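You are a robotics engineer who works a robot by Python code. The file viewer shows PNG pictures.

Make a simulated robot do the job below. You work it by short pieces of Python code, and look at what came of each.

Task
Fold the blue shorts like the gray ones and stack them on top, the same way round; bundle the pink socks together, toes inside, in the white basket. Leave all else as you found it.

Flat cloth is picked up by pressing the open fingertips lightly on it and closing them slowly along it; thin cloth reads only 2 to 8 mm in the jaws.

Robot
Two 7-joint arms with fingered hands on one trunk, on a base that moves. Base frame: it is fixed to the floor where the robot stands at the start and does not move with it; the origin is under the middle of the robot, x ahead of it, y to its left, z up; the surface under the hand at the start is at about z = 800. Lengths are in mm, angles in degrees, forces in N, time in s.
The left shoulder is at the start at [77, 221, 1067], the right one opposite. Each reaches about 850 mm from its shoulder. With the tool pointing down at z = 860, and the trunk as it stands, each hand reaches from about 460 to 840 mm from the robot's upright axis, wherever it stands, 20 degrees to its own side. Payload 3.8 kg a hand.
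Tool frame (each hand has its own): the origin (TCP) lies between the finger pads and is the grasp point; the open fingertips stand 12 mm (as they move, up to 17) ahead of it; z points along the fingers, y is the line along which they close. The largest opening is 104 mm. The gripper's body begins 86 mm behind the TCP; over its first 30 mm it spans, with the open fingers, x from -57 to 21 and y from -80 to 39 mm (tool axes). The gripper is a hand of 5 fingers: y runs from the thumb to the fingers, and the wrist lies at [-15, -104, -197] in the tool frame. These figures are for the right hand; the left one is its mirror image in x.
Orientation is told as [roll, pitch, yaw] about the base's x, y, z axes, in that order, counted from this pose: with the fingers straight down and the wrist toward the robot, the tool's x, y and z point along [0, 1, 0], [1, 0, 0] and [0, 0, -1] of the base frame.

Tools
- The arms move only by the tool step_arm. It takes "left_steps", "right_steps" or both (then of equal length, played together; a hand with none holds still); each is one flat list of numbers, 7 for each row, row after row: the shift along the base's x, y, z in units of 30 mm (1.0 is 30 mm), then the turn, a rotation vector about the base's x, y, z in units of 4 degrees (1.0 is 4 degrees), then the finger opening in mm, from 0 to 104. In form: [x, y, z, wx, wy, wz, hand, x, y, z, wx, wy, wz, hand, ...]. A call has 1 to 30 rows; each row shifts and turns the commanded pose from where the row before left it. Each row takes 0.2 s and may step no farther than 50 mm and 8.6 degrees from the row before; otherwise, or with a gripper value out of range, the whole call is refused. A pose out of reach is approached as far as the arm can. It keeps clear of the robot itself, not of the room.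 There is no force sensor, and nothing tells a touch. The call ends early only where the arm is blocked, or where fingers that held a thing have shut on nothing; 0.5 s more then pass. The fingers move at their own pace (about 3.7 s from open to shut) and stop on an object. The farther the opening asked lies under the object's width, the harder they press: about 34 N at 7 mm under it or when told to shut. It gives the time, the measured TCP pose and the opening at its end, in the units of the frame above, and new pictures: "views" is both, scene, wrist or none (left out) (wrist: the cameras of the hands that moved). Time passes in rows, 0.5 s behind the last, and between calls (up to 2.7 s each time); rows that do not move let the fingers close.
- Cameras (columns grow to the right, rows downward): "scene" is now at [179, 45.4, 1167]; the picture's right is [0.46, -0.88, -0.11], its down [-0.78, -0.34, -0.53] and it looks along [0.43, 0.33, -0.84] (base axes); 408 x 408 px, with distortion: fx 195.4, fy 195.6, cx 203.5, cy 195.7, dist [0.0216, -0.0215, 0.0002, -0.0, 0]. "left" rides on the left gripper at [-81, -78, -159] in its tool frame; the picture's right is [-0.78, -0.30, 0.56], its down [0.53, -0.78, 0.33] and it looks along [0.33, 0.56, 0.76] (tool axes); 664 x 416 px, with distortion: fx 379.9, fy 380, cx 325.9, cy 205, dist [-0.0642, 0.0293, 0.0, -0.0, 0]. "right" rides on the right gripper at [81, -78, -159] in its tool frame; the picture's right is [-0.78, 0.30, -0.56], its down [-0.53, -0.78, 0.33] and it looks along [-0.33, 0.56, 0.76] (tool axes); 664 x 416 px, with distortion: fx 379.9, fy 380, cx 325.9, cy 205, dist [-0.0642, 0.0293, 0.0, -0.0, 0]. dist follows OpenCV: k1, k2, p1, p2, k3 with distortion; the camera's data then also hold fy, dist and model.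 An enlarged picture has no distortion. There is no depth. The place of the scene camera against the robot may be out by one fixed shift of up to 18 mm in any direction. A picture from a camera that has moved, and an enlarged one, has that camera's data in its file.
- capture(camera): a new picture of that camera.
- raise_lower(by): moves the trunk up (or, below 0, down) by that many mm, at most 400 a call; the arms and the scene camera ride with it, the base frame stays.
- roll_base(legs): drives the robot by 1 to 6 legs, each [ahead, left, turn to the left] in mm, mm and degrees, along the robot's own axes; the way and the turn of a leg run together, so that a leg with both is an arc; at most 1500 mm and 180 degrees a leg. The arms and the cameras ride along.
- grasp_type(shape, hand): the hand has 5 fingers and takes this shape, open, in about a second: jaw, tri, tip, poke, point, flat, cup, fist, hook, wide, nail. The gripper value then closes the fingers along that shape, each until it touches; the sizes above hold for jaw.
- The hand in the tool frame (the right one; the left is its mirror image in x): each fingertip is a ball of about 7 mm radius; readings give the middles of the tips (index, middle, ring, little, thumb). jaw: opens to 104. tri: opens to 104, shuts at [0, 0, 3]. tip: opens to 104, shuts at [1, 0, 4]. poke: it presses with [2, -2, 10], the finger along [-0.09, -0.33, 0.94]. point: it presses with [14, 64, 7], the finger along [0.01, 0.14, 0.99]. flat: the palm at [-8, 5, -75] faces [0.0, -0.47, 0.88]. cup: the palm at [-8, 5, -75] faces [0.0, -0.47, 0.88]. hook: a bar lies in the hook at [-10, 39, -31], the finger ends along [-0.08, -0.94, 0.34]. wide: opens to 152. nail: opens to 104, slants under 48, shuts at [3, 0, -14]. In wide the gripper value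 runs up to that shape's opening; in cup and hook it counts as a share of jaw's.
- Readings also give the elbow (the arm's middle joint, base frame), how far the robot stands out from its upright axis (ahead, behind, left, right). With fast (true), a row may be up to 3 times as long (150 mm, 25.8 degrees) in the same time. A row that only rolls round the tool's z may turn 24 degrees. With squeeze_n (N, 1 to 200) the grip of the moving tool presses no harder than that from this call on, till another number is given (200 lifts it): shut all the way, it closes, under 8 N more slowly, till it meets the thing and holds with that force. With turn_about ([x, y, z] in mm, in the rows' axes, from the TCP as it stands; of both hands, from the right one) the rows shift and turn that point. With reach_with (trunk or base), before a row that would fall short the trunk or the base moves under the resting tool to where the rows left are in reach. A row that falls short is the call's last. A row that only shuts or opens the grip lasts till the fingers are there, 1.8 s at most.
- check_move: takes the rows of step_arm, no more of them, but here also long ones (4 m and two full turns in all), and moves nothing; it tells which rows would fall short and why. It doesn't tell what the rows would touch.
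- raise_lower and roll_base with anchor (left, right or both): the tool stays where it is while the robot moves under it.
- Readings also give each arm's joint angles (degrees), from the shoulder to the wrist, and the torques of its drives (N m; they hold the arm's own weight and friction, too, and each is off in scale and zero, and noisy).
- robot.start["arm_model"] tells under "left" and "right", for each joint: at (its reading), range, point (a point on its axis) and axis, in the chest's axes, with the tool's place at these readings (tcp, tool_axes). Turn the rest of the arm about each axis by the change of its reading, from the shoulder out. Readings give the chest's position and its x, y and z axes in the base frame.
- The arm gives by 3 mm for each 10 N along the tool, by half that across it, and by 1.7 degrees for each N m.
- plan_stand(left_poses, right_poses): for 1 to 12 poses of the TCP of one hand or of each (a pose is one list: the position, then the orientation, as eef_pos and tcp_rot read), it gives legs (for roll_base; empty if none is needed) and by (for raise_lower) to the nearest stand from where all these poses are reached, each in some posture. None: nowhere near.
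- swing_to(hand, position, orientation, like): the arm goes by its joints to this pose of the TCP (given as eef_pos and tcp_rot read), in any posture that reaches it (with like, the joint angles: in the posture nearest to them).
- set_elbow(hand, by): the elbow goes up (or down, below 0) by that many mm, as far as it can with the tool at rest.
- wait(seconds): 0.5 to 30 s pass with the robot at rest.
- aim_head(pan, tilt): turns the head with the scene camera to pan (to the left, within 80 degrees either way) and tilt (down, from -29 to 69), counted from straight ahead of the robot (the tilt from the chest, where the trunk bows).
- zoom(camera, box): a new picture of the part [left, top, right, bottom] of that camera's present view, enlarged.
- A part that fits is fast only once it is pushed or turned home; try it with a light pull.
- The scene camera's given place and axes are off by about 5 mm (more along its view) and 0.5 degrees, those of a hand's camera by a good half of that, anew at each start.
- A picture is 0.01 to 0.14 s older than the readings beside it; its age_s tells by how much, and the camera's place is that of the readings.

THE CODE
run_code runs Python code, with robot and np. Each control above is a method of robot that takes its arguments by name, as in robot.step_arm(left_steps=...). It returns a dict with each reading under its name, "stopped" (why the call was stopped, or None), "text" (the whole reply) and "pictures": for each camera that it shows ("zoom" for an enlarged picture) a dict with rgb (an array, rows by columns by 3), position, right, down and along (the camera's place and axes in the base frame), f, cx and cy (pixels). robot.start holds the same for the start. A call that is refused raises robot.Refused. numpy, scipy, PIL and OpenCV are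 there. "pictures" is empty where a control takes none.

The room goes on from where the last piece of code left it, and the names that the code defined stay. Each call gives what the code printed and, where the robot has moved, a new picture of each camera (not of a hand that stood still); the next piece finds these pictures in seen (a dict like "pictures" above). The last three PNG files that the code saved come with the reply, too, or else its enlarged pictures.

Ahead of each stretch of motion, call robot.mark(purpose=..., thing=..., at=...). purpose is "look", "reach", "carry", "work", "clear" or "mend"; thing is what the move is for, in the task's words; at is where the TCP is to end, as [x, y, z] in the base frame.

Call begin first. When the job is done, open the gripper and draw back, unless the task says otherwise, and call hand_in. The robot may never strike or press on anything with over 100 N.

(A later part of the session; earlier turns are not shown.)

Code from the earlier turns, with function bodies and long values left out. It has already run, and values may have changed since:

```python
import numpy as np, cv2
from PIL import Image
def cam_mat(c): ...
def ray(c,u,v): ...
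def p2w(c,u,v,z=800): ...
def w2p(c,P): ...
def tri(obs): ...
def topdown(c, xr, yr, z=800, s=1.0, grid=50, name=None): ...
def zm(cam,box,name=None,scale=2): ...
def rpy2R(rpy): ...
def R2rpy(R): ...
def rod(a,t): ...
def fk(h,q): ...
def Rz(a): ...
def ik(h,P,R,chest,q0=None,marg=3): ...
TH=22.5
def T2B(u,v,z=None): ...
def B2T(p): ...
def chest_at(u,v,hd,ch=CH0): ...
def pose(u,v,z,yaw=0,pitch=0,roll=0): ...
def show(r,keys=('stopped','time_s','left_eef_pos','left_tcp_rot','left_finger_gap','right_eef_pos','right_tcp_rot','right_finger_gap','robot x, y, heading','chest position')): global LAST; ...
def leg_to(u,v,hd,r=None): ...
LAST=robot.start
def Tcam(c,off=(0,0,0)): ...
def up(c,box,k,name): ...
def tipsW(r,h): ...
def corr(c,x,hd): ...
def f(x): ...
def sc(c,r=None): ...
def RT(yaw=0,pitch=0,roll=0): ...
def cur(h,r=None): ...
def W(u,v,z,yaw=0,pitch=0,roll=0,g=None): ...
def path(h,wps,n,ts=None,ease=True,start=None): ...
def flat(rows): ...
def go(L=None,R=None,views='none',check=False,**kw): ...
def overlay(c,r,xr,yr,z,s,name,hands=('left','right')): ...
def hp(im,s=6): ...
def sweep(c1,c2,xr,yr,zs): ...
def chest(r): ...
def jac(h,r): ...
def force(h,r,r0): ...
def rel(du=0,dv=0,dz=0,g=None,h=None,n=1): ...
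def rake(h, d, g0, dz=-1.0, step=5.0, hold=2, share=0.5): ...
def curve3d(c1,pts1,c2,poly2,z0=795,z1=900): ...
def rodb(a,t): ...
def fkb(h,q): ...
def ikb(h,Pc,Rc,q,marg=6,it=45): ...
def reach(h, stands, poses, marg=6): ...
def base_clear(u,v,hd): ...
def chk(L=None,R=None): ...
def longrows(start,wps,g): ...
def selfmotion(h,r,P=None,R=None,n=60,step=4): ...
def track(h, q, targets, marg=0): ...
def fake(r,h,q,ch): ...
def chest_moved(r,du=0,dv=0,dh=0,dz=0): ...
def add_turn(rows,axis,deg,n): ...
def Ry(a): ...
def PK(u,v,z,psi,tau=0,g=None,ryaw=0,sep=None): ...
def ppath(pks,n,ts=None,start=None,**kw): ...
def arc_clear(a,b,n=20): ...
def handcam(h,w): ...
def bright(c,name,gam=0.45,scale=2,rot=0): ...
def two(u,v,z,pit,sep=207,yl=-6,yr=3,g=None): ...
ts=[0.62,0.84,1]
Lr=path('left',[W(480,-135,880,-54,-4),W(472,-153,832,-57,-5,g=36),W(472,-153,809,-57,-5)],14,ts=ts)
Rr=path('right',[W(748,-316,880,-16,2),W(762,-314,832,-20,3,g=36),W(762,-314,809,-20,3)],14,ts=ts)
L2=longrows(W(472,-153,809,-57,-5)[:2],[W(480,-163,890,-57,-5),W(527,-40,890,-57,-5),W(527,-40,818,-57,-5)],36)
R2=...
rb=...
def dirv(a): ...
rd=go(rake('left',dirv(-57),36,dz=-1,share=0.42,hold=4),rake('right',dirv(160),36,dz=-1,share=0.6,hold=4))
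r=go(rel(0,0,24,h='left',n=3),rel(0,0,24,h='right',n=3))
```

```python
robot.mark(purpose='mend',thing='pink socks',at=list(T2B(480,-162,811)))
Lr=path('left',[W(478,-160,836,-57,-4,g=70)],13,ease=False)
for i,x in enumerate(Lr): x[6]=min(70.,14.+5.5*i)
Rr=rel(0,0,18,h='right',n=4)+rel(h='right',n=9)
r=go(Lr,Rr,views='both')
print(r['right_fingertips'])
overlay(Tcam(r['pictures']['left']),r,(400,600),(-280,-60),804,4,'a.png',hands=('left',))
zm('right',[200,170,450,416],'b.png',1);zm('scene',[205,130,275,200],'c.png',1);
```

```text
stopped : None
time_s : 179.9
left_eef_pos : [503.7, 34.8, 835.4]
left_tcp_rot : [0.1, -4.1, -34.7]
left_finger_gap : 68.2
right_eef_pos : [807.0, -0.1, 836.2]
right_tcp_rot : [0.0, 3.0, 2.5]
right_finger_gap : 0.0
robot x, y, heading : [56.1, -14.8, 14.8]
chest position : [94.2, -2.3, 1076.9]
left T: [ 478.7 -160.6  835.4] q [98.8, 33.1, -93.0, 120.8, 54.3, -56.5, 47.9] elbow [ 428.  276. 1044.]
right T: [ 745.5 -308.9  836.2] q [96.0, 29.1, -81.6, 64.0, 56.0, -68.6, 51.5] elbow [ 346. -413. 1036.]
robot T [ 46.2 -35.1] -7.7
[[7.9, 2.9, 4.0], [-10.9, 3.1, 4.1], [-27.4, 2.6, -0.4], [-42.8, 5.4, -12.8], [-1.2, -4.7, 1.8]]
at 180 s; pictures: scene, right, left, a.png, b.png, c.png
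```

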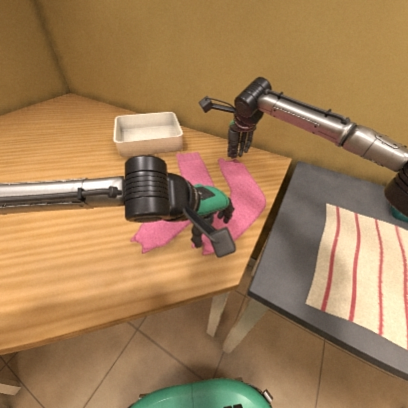

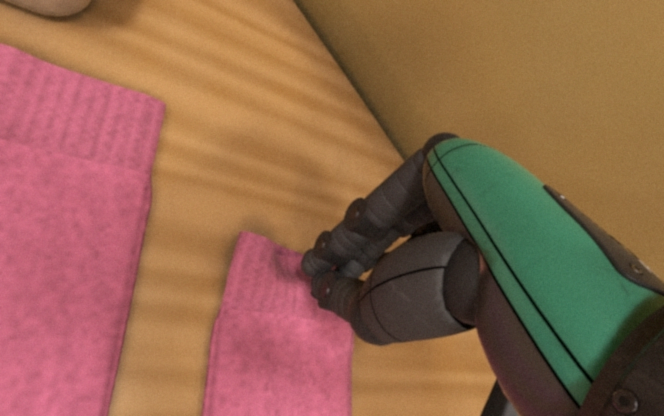

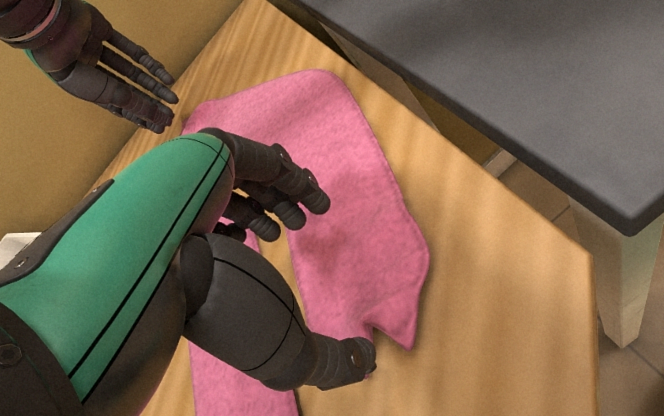

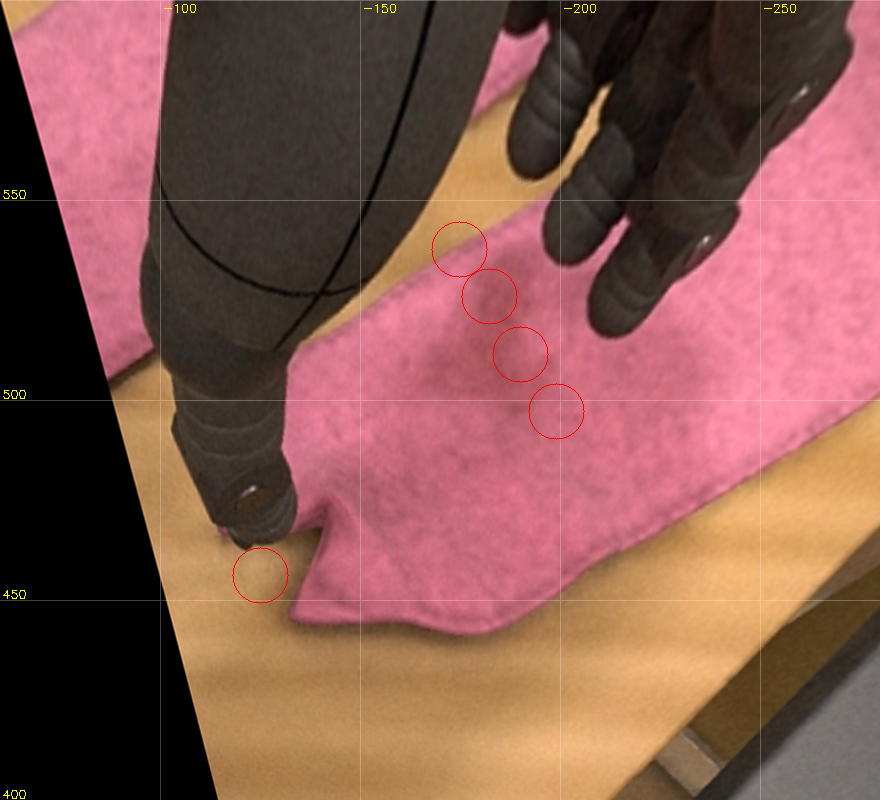

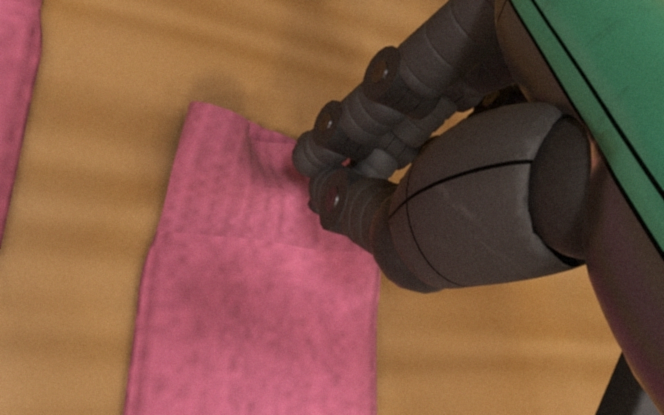

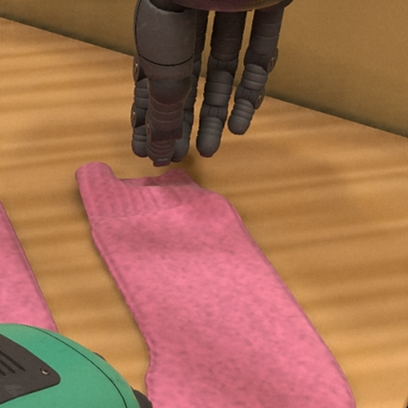

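```python
overlay(Tcam(r['pictures']['right']),r,(640,840),(-400,-200),804,4,'a.png',hands=('right',))
```

```text
at 180 s; pictures: a.png
```

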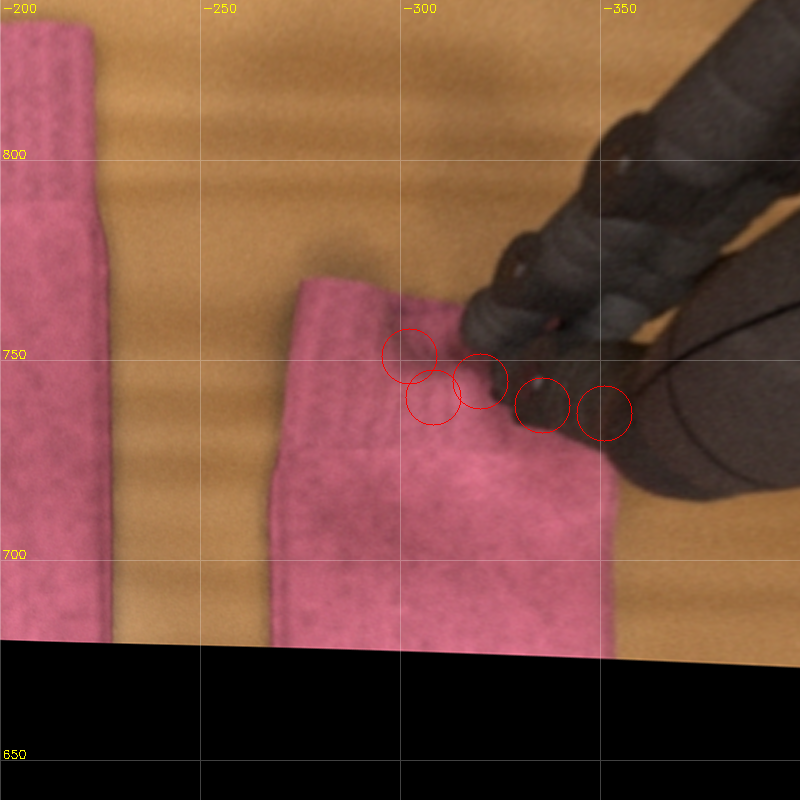

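```python
Lr=path('left',[W(477,-166,834,-57,-2),W(477,-166,834,-57,-2),W(477,-166,806,-57,-2)],17,ts=[0.3,0.7,1],ease=False)
Rr=path('right',[W(720,-306,834,-10,-1),W(713,-305,832,-8,-1.5),W(713,-305,806,-8,-1.5)],17,ts=[0.45,0.7,1],ease=False)
for i in range(17): Lr[i][6]=76.; Rr[i][6]=min(76.,14.+5.6*i)
if chk(Lr,Rr):
    ra=LAST
    rb=go(Lr,Rr)
    for h in('left','right'): print(h,force(h,rb,ra),np.array([B2T(p) for p in tipsW(rb,h)]).round(1))
```

```text
every row is in reach

stopped : None
time_s : 183.8
left_eef_pos : [503.6, 28.2, 810.2]
left_tcp_rot : [-0.4, -1.9, -34.2]
left_finger_gap : 74.9
right_eef_pos : [774.9, -8.9, 809.9]
right_tcp_rot : [0.1, -1.4, 14.6]
right_finger_gap : 75.9
robot x, y, heading : [56.1, -14.8, 14.8]
chest position : [93.0, -2.6, 1077.2]
left T: [ 476.1 -166.7  810.2] q [96.4, 30.5, -94.4, 117.7, 53.2, -56.7, 48.1] elbow [ 431.  263. 1032.]
right T: [ 712.5 -304.8  809.9] q [90.7, 39.6, -81.5, 80.0, 52.7, -60.4, 48.0] elbow [ 310. -456. 1018.]
robot T [ 46.2 -35.1] -7.7
left [1.1 0.1 6.5] [[ 495.8 -207.   807.8]
 [ 510.  -198.7  807.7]
 [ 524.5 -189.1  811.7]
 [ 536.6 -182.9  825.1]
 [ 451.8 -127.4  805.2]]
right [-1.8 -0.8  7.1] [[ 757.6 -304.9  807.1]
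 [ 755.9 -321.5  807.1]
 [ 753.4 -338.7  809.6]
 [ 753.3 -352.3  825.3]
 [ 666.9 -299.2  805.5]]
at 184 s; pictures: scene, right, left
```

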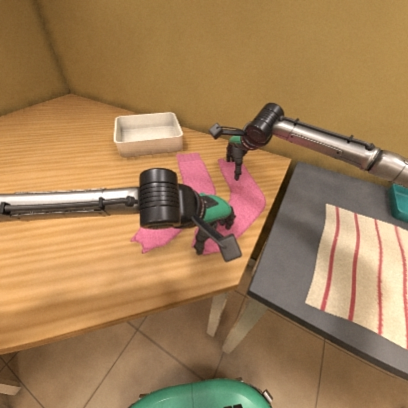

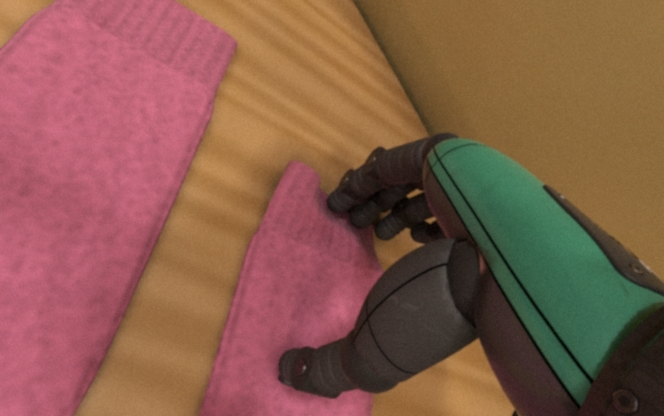

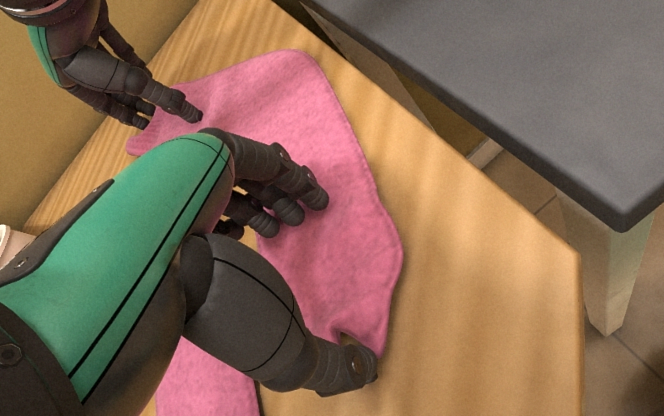

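```python
def rake2(d,g0,g1,dz=0,step=5.,share=0.5):
    gs=list(np.arange(g0-step,g1-0.1,-step)); rows=[]; d=np.array(list(d)+[0.])
    for i,gn in enumerate(gs): rows.append(list(Rz(TH)@(d*step*share+np.array([0,0,dz if i==0 else 0]))/30)+[0,0,0,float(gn)])
    return rows
Lr=add_turn(rake2(dirv(-57),76,36,dz=-2,share=0.4),Rz(TH-57)@np.array([0,1,0]),1.5,1)
Rr=add_turn(rake2(dirv(172),76,36,dz=-2,share=0.4),Rz(TH-8)@np.array([0,1,0]),1.0,1)
rd=go(Lr,Rr)
for h in('left','right'): print(h,force(h,rd,ra),np.array([B2T(p) for p in tipsW(rd,h)]).round(1))
zm('left',[230,150,500,400],'a.png',1);zm('right',[190,150,460,416],'b.png',1);
```

```text
stopped : None
time_s : 185.9
left_eef_pos : [517.2, 18.1, 808.5]
left_tcp_rot : [-0.2, -0.7, -34.5]
left_finger_gap : 28.0
right_eef_pos : [760.5, -12.8, 807.5]
right_tcp_rot : [0.2, -0.8, 14.6]
right_finger_gap : 28.7
robot x, y, heading : [56.2, -14.8, 14.8]
chest position : [94.2, -2.4, 1076.9]
left T: [ 484.8 -181.2  808.5] q [97.7, 26.9, -95.0, 113.4, 55.6, -56.5, 46.8] elbow [ 437.  245. 1037.]
right T: [ 697.7 -302.9  807.5] q [91.3, 42.0, -83.0, 84.3, 53.1, -61.0, 50.3] elbow [ 303. -465. 1021.]
robot T [ 46.3 -35.2] -7.7
left [ 0.8 -3.4  7.1] [[ 488.7 -196.3  806.3]
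 [ 504.6 -192.7  806.4]
 [ 520.3 -184.6  808.2]
 [ 533.  -178.5  820.5]
 [ 483.5 -179.9  812.5]]
right [2.2 0.3 5.9] [[ 715.1 -300.3  806.1]
 [ 716.7 -316.3  805.5]
 [ 715.  -333.   807.5]
 [ 715.7 -348.1  819.8]
 [ 694.6 -299.9  808.4]]
at 186 s; pictures: scene, right, left, a.png, b.png
```

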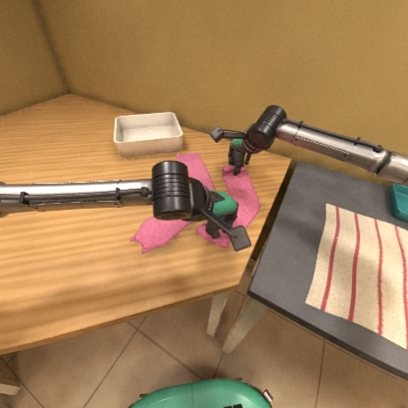

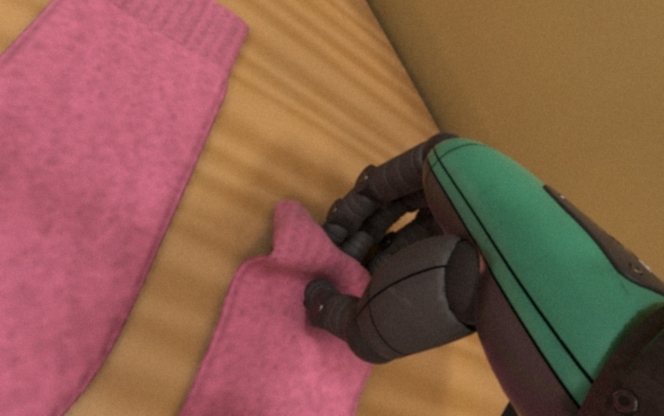

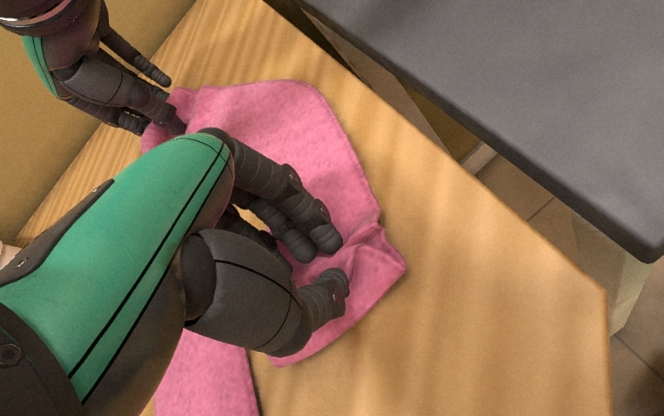

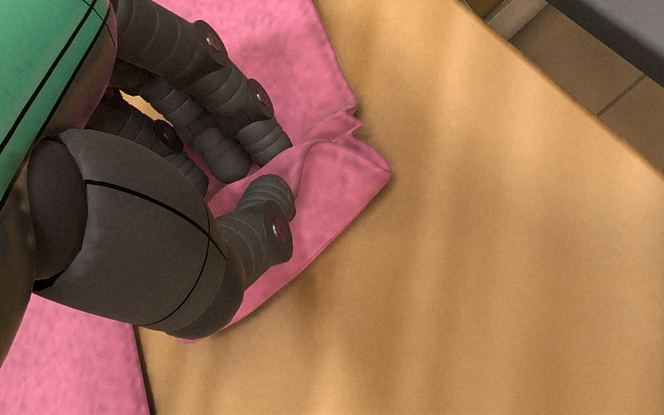

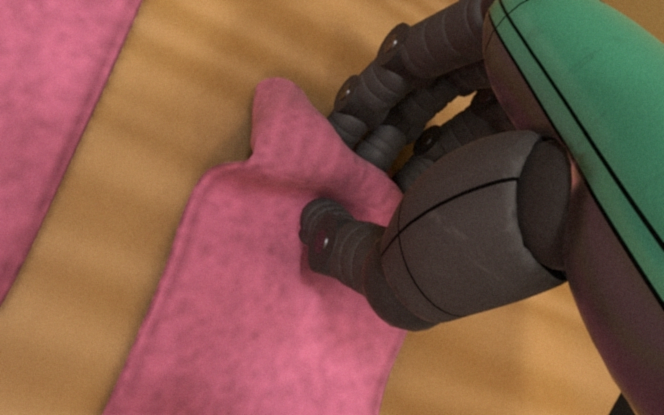

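```python
Lr=[[0]*6+[g] for g in (30,24,18,12,0,0,0,0,0)]; Rr=[list(x) for x in Lr]
rd=go(Lr,Rr)
print(rd['left_fingertips'],rd['right_fingertips'])
zm('left',[230,150,500,400],'a.png',1);zm('right',[190,150,460,416],'b.png',1);
```

```text
stopped : None
time_s : 189.7
left_eef_pos : [517.0, 20.3, 810.7]
left_tcp_rot : [-0.2, -1.2, -34.4]
left_finger_gap : 4.2
right_eef_pos : [759.0, -12.1, 809.1]
right_tcp_rot : [0.3, -0.9, 14.5]
right_finger_gap : 4.5
robot x, y, heading : [56.1, -14.8, 14.8]
chest position : [92.6, -2.0, 1077.3]
left T: [ 485.4 -179.1  810.7] q [97.7, 27.3, -94.9, 113.6, 55.4, -56.2, 46.8] elbow [ 436.  247. 1037.]
right T: [ 696.6 -301.6  809.1] q [91.3, 42.0, -83.0, 84.4, 53.0, -61.0, 50.4] elbow [ 303. -465. 1021.]
robot T [ 46.2 -35.1] -7.7
[[-6.4, 14.4, 3.7], [9.9, -1.6, -1.6], [27.7, 4.7, 0.9], [42.9, 7.1, -11.6], [-4.8, 2.3, -2.2]] [[5.8, 12.8, 4.0], [-10.1, 6.8, 2.4], [-28.0, 4.1, 0.0], [-42.1, 7.4, -11.8], [2.9, -1.2, -0.9]]
at 190 s; pictures: scene, right, left, a.png, b.png
```

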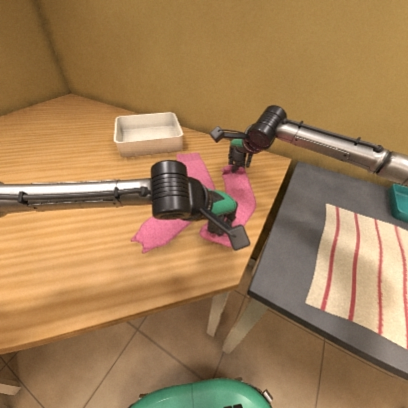

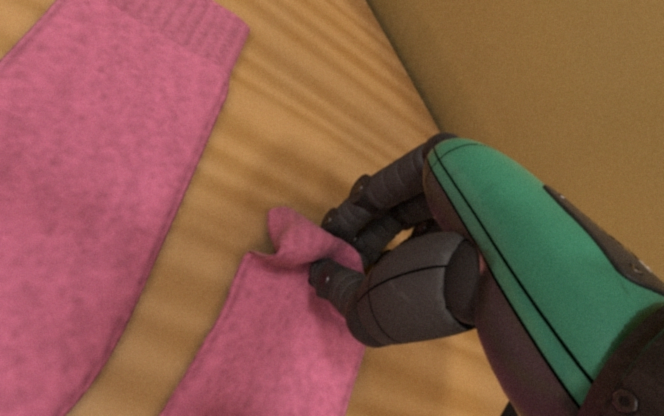

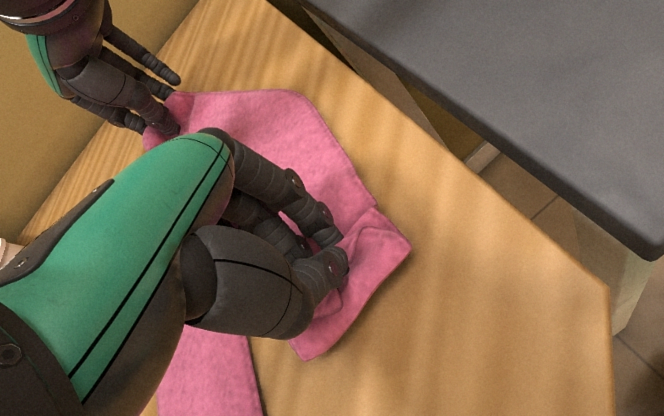

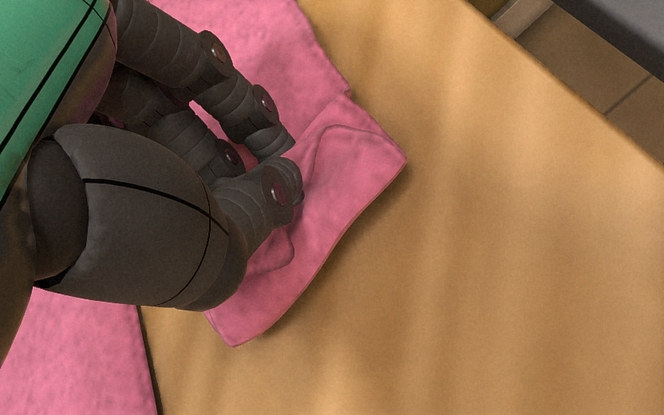

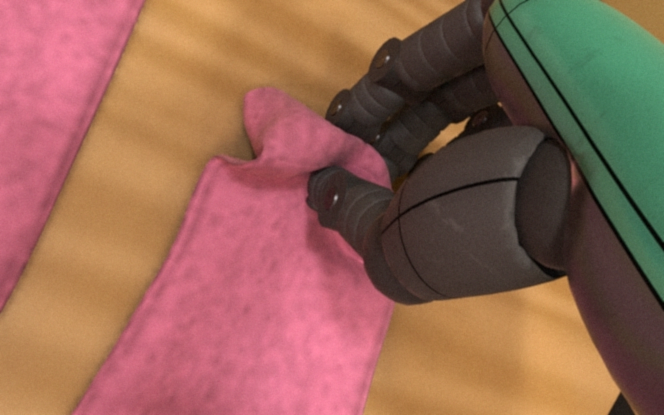

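```python
robot.mark(purpose='carry',thing='pink socks',at=list(T2B(720,-179,818)))
Lr=path('left',[W(492,-182,840,-57,-1),W(515,-140,885,-57,-1)],7,ts=[0.4,1])
Rr=path('right',[W(690,-298,840,-8,-1),W(688,-262,885,-8,-1)],7,ts=[0.4,1])
r=go(Lr,Rr,views='both')
Zs=zm('scene',[120,110,300,290],'a.png')
```

```text
stopped : None
time_s : 192.2
left_eef_pos : [529.3, 67.0, 878.4]
left_tcp_rot : [0.1, -0.2, -34.4]
left_finger_gap : 0.0
right_eef_pos : [736.8, 20.0, 880.8]
right_tcp_rot : [-0.3, -0.6, 14.5]
right_finger_gap : 0.3
robot x, y, heading : [56.1, -14.8, 14.8]
chest position : [94.4, -2.5, 1076.7]
left T: [ 514.6 -140.7  878.4] q [104.2, 34.5, -89.2, 114.8, 69.7, -59.5, 36.6] elbow [ 427.  282. 1071.]
right T: [ 688.4 -263.5  880.8] q [97.0, 39.3, -79.4, 88.7, 55.5, -72.1, 52.2] elbow [ 316. -456. 1045.]
robot T [ 46.2 -35.1] -7.7
at 192 s; pictures: scene, right, left, a.png
```

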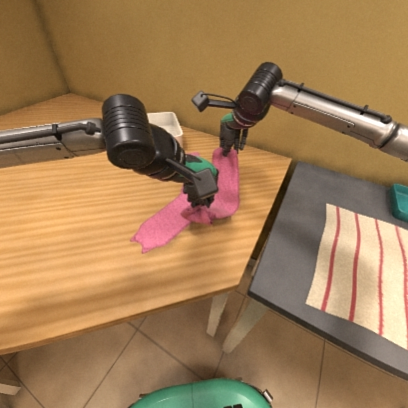

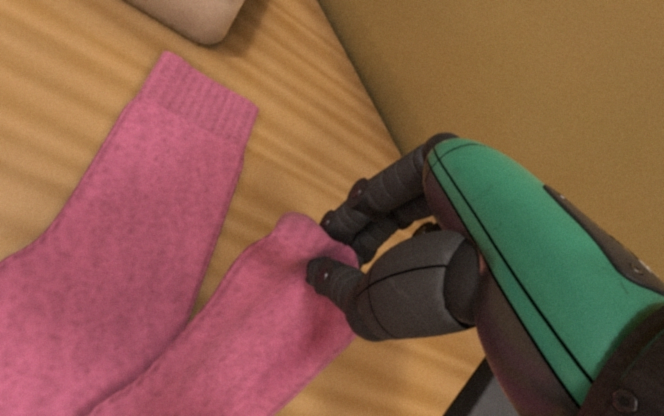

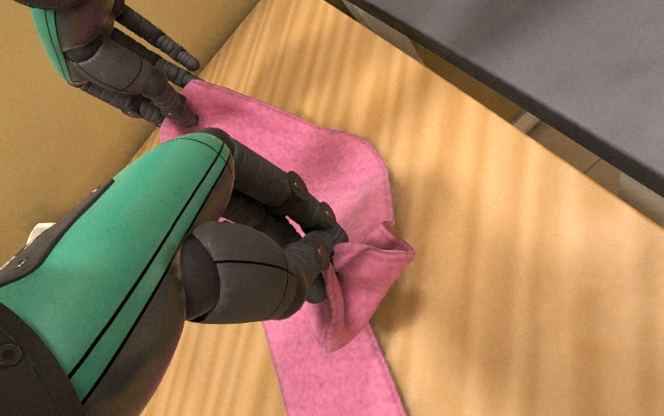

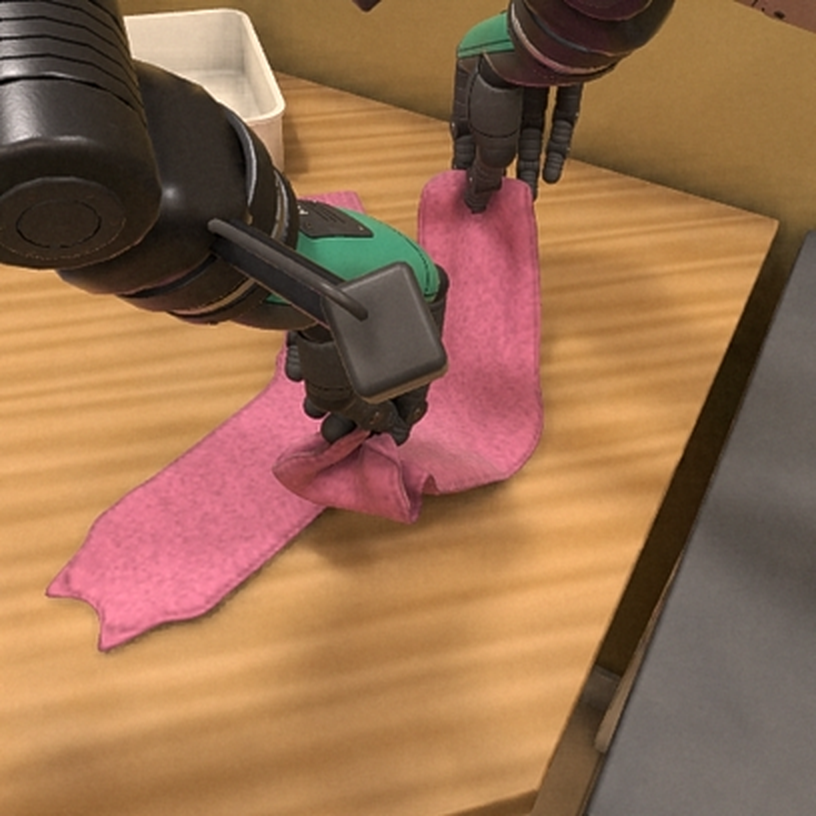

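```python
a=topdown(sc(Zs),(400,900),(-380,50),z=804,s=1.4,grid=50); b=topdown(Tcam(r['pictures']['left']),(400,900),(-380,50),z=804,s=1.4,grid=50)
Image.fromarray(np.concatenate([a,b],1)).save('c.png')
cs=sc(Zs); cl=Tcam(r['pictures']['left'])
edge=np.array([(532,190),(540,300),(543,420),(535,455),(505,480),(440,495)])/2
print(curve3d(cl,[(200,82),(260,101),(330,129),(365,141),(384,165),(393,210)],cs,edge,795,900))
zm('left',[260,180,460,380],'a.png',1);
```

```text
[[ 6.87e+02 -2.96e+02  8.83e+02  2.00e-01]
 [ 6.42e+02 -2.88e+02  8.48e+02  1.00e-01]
 [ 6.02e+02 -2.83e+02  7.95e+02  3.00e-01]
 [ 5.57e+02 -2.61e+02  8.02e+02  2.00e-01]
 [ 5.31e+02 -2.33e+02  8.12e+02  0.00e+00]
 [ 4.99e+02 -1.83e+02  8.52e+02  2.00e-01]]
at 192 s; pictures: c.png, a.png
```

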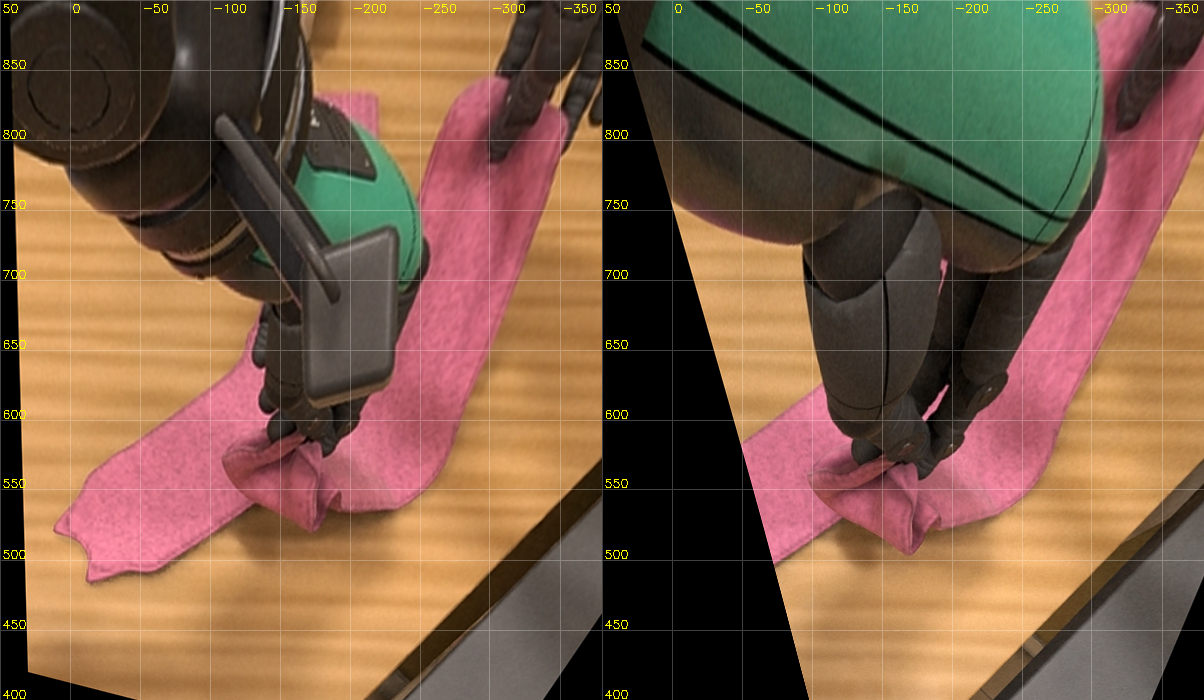

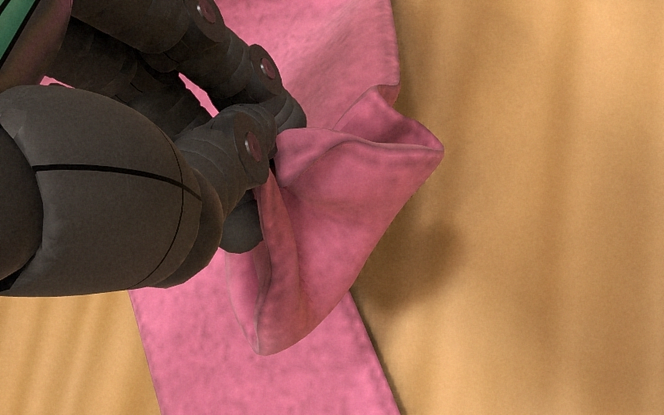

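```python
ts=[0.45,0.72,1]
Lr=path('left',[W(560,-90,898,-57,-1),W(556,-68,860,-57,-1),W(549,-58,820,-57,-1)],13,ts=ts)
Rr=path('right',[W(740,-205,902,-6,-1),W(757,-186,862,-4,-1),W(766,-181,820,-4,-1)],13,ts=ts)
if chk(Lr,Rr):
    r=go(Lr,Rr,views='both')
    Zs=zm('scene',[110,110,290,290],'a.png')
    a=topdown(Tcam(r['pictures']['right']),(400,900),(-380,50),z=804,s=1.4,grid=50); b=topdown(Tcam(r['pictures']['left']),(400,900),(-380,50),z=804,s=1.4,grid=50)
    Image.fromarray(np.concatenate([b,a],1)).save('c.png')
```

```text
every row is in reach

stopped : None
time_s : 195.2
left_eef_pos : [529.4, 156.6, 819.4]
left_tcp_rot : [0.0, -1.0, -34.4]
left_finger_gap : 0.0
right_eef_pos : [777.2, 126.3, 819.7]
right_tcp_rot : [0.0, -1.0, 18.5]
right_finger_gap : 0.3
robot x, y, heading : [56.1, -14.8, 14.8]
chest position : [94.2, -2.3, 1077.0]
left T: [549.  -57.9 819.4] q [96.4, 49.3, -91.2, 116.4, 68.6, -50.4, 23.6] elbow [ 389.  349. 1041.]
right T: [ 766.4 -180.7  819.7] q [94.6, 16.0, -83.4, 58.9, 54.0, -60.5, 46.2] elbow [ 372. -352. 1026.]
robot T [ 46.2 -35.1] -7.7
at 195 s; pictures: scene, right, left, a.png, c.png
```

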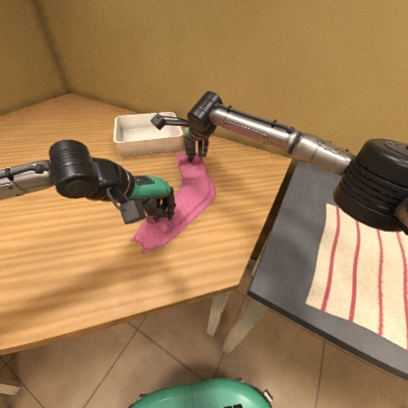

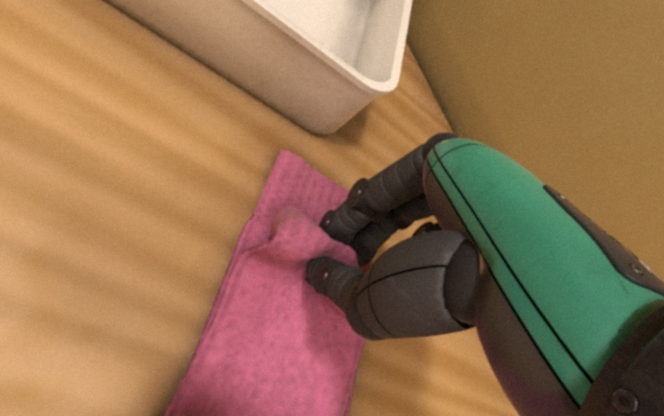

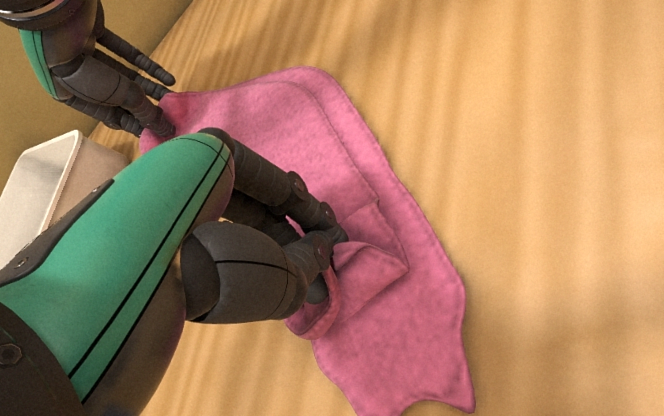

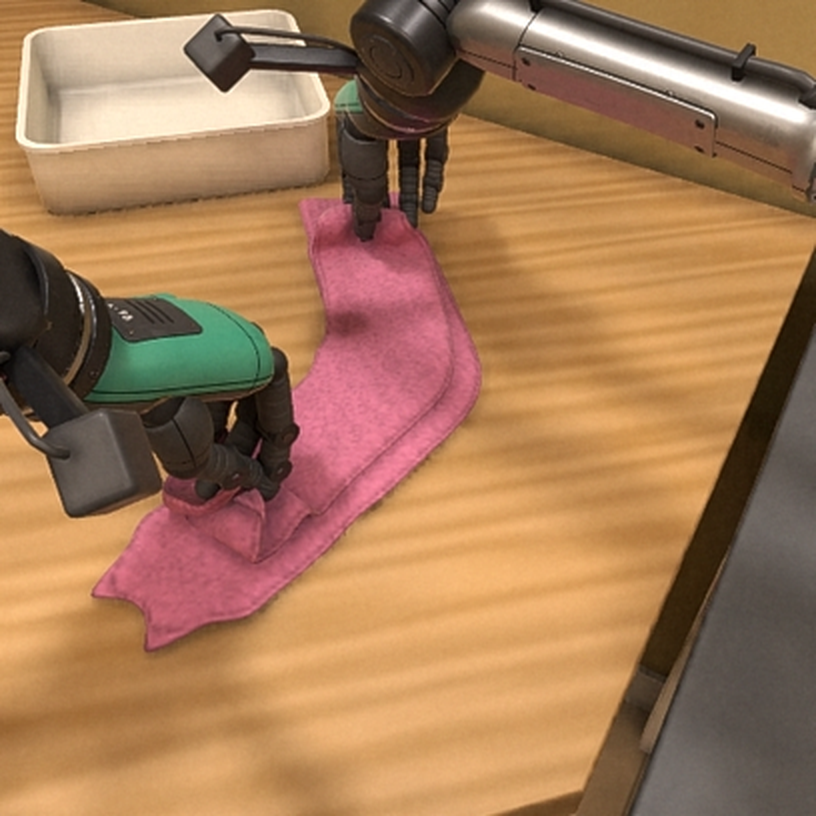

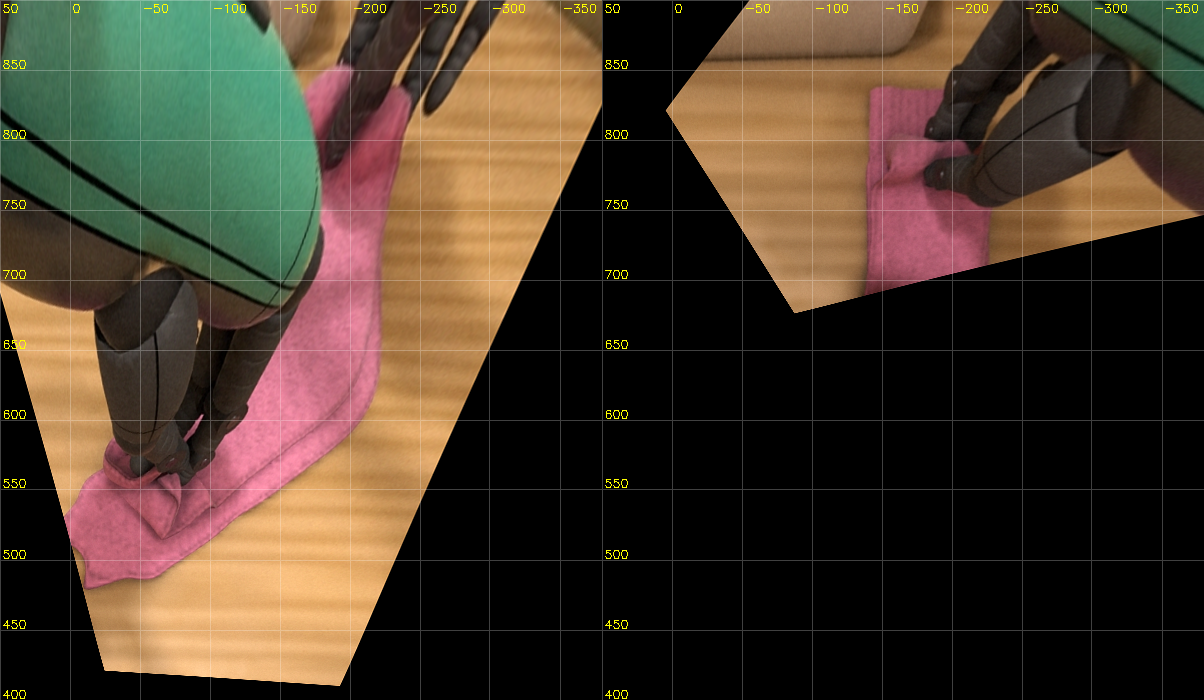

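```python
n=17
Lr=path('left',[W(540,-65,819,-57,0),W(520,-34,826,-57,2)],n,ts=[0.15,1],ease=False)
Rr=path('right',[W(767,-183,814,-5,0),W(790,-185,814,-8,2),W(786,-188,850,-8,0)],n,ts=[0.15,0.7,1],ease=False)
for i in range(n):
    Lr[i][6]=0. if i<2 else min(76.,14.+5.5*(i-2)); Rr[i][6]=0. if i<2 else min(46.,14.+5*(i-2))
if chk(Lr,Rr):
    robot.mark(purpose='clear',thing='pink socks',at=list(T2B(786,-188,850)))
    r=go(Lr,Rr,views='both')
    Zs=zm('scene',[110,110,290,290],'a.png')
    overlay(Tcam(r['pictures']['left']),r,(440,680),(-200,40),804,3.6,'b.png',hands=('left',))
```

```text
every row is in reach

stopped : None
time_s : 199.0
left_eef_pos : [493.7, 167.5, 826.0]
left_tcp_rot : [0.1, 1.7, -34.8]
left_finger_gap : 77.0
right_eef_pos : [798.1, 126.9, 850.1]
right_tcp_rot : [-0.2, 0.0, 14.6]
right_finger_gap : 45.8
robot x, y, heading : [56.1, -14.8, 14.8]
chest position : [94.1, -2.3, 1076.8]
left T: [520.2 -34.2 826. ] q [98.6, 54.1, -92.0, 123.0, 70.5, -53.6, 24.2] elbow [ 374.  368. 1050.]
right T: [ 785.9 -188.2  850.1] q [97.5, 10.6, -80.7, 48.5, 55.6, -63.5, 43.0] elbow [ 380. -325. 1041.]
robot T [ 46.2 -35.1] -7.7
at 199 s; pictures: scene, right, left, a.png, b.png
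```

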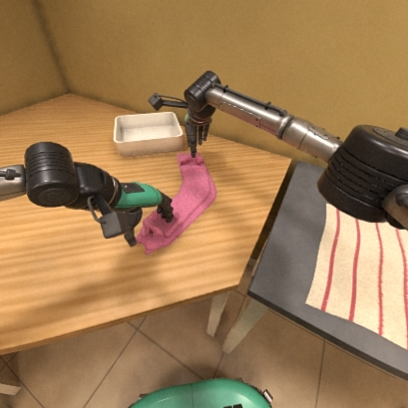

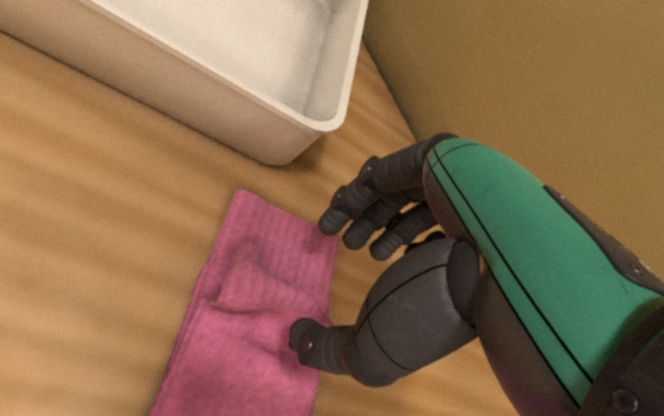

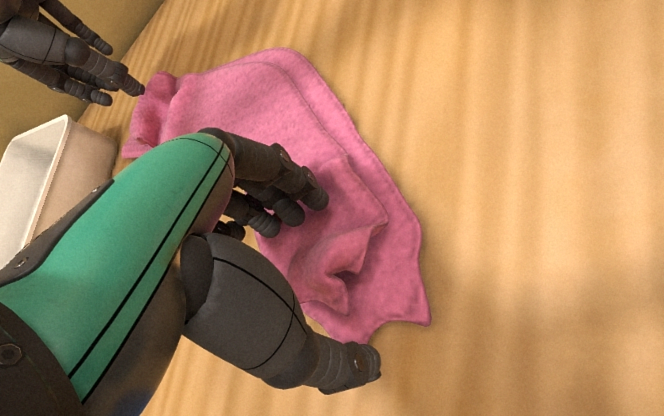

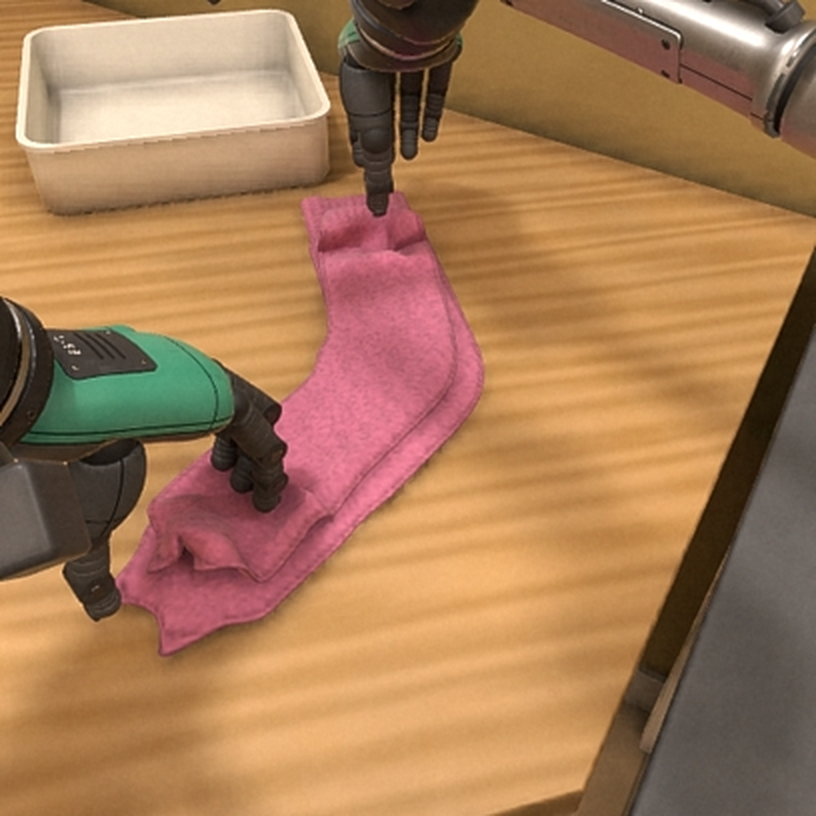

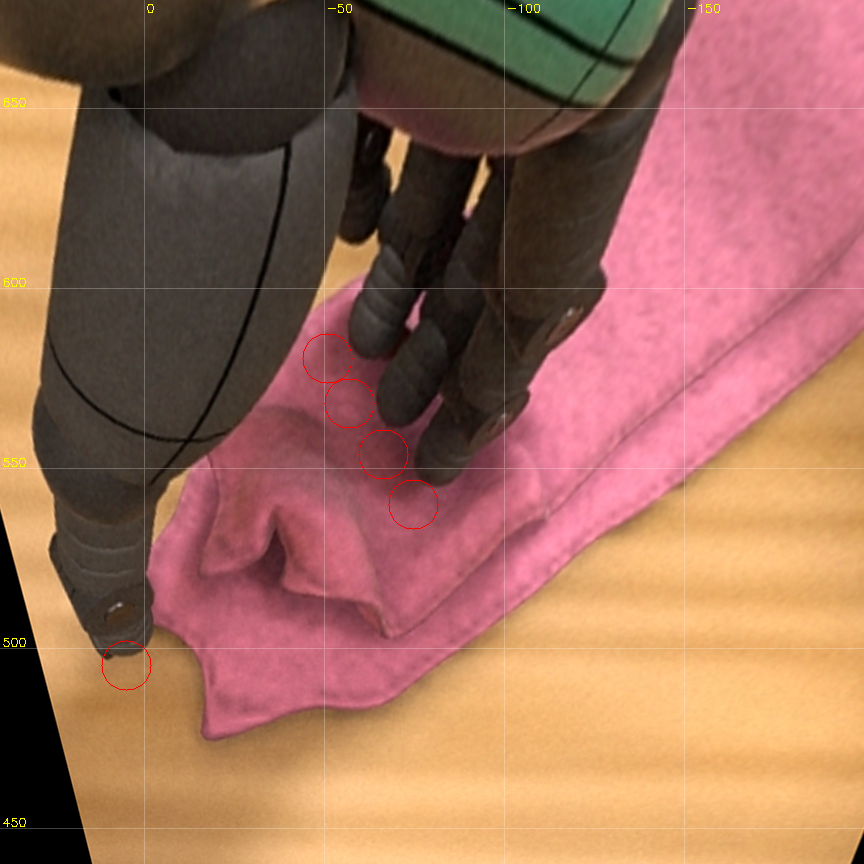

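```python
robot.mark(purpose='reach',thing='pink socks',at=list(T2B(530,-65,811)))
ra=LAST
Lr=path('left',[W(517,-44,805.5,-57,-1.5,g=76)],5)
Lr+=rake2(dirv(-57),76,36,dz=0,share=0.5)
rd=go(Lr,None)
print(force('left',rd,ra),np.array([B2T(p) for p in tipsW(rd,'left')]).round(1))
zm('left',[230,150,500,400],'a.png',1);zm('scene',[120,190,200,270],'b.png',1);
```

```text
stopped : None
time_s : 202.1
left_eef_pos : [512.2, 144.7, 809.9]
left_tcp_rot : [-0.1, -1.7, -34.4]
left_finger_gap : 26.2
right_eef_pos : [797.7, 126.7, 849.6]
right_tcp_rot : [-0.2, 0.1, 14.6]
right_finger_gap : 45.8
robot x, y, heading : [56.3, -14.9, 14.8]
chest position : [94.4, -2.8, 1076.7]
left T: [528.6 -62.3 809.9] q [95.2, 50.3, -92.2, 120.5, 63.7, -49.8, 28.3] elbow [ 386.  352. 1036.]
right T: [ 785.5 -188.2  849.6] q [97.4, 10.5, -80.7, 48.5, 55.6, -63.6, 43.0] elbow [ 381. -326. 1041.]
robot T [ 46.3 -35.3] -7.7
[ 2.6 -3.1  5.2] [[531.8 -78.7 808.2]
 [547.9 -71.5 808.3]
 [561.9 -64.  810.2]
 [576.1 -56.9 822.8]
 [526.2 -60.7 813.4]]
at 203 s; pictures: scene, left, a.png, b.png
```

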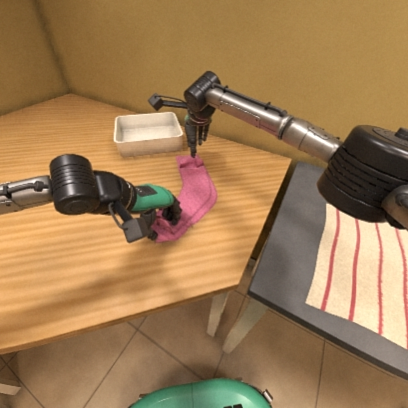

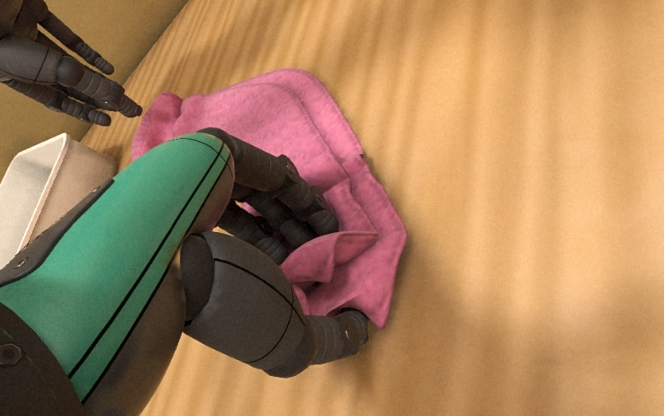

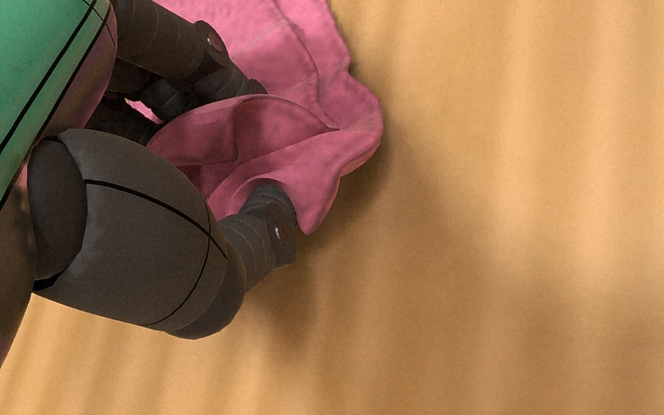

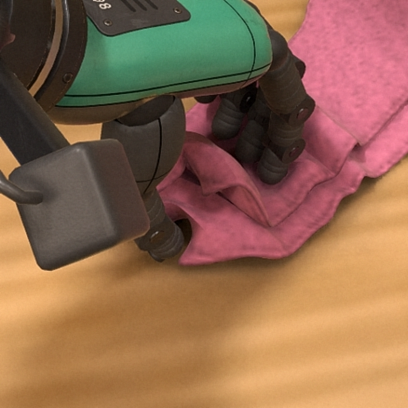

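```python
import inspect
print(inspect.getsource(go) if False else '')
rows=[]
for g in (30,24,18,12,0,0,0,0,0):
    rows+= [0]*6+[g]
r=go(rows,None,views='both')
print(r['text'][:1500])
```

```text
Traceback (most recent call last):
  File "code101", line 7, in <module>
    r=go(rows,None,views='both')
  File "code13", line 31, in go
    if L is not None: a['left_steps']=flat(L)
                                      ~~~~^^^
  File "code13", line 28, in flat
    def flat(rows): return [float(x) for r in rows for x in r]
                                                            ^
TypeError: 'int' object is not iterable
at 203 s; pictures: none, as the robot has not moved
```

```python
rows=[[0]*6+[g] for g in (30,24,18,12,0,0,0,0,0)]
r=go(rows,None,views='both')
print(r['text'][:2500])
```

```text
stopped : None
time_s : 228.9
left_eef_pos : [511.8, 145.3, 811.5]
left_tcp_rot : [0.0, -2.0, -34.4]
left_finger_gap : 36.8
right_eef_pos : [797.1, 127.1, 850.4]
right_tcp_rot : [-0.2, 0.0, 14.6]
right_finger_gap : 45.8
robot x, y, heading : [56.1, -14.8, 14.8]
chest position : [93.4, -2.6, 1076.7]
left T: [528.4 -61.6 811.5] q [95.2, 50.4, -92.1, 120.6, 63.5, -49.7, 28.4] elbow [ 385.  353. 1036.]
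right T: [ 785.1 -187.6  850.4] q [97.4, 10.5, -80.7, 48.5, 55.6, -63.6, 43.0] elbow [ 380. -325. 1041.]
robot T [ 46.2 -35.1] -7.7
time_s: 228.9
left_eef_pos: [511.8, 145.3, 811.5]
left_tcp_rot: [0.0, -2.0, -34.4]
left_finger_gap: 36.8
left_shape: jaw
left_fingertips: [[-5.9, 25.0, 4.3], [11.3, 24.9, 4.7], [26.7, 25.1, 0.6], [41.7, 27.1, -13.2], [-0.3, -24.8, 2.6]]
left_joint angles: [95.2, 50.4, -92.1, 120.6, 63.5, -49.7, 28.4]
left_joint torques: [8.36, 0.91, 3.46, 0.59, 0.17, -0.56, -0.07]
left_elbow: [220.9, 473.8, 1036.0]
right_eef_pos: [797.1, 127.1, 850.4]
right_tcp_rot: [-0.2, 0.0, 14.6]
right_finger_gap: 45.8
right_shape: jaw
right_fingertips: [[5.8, 28.4, 3.9], [-11.3, 30.3, 4.1], [-27.7, 30.6, -0.1], [-42.0, 33.3, -11.8], [-0.1, -31.8, 3.4]]
right_joint angles: [97.4, 10.5, -80.7, 48.5, 55.6, -63.6, 43.0]
right_joint torques: [20.01, 0.3, 7.16, 0.58, -0.4, 0.47, 0.14]
right_elbow: [475.8, -155.0, 1041.2]
left joints allow a turn about the tool's z of: [190.0, -140.0]
trunk travel left (down, up): [-155.0, 302.0]
robot x, y, heading: [56.1, -14.8, 14.8]
stands out: [820.0, 360.0, 490.0, 350.0]
chest position: [93.4, -2.6, 1076.7]
chest axes: [[0.9389, 0.2513, -0.2352], [-0.2586, 0.966, 0.0], [0.2272, 0.0608, 0.9719]]
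head pan, tilt: [-7.9, 32.0]
at 229 s; pictures: scene
```

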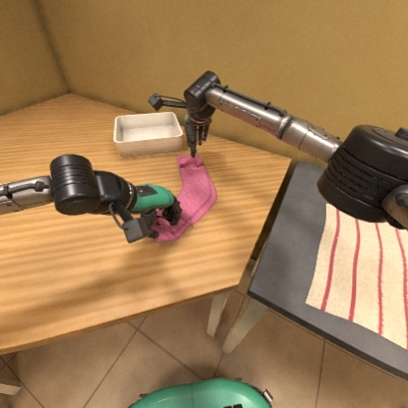

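```python
c=robot.capture(camera='left')
print(c['text'][:300])
from PIL import Image
Image.fromarray(c['pictures']['left']['rgb']).resize((1328,832),Image.LANCZOS).save('l.png')
zm('scene',[120,170,210,260],'z.png',1)
c2=robot.capture(camera='right')
Image.fromarray(c2['pictures']['right']['rgb']).resize((1328,832),Image.LANCZOS).save('r.png')
```

```text
taken
at 229 s; pictures: l.png, z.png, r.png
```

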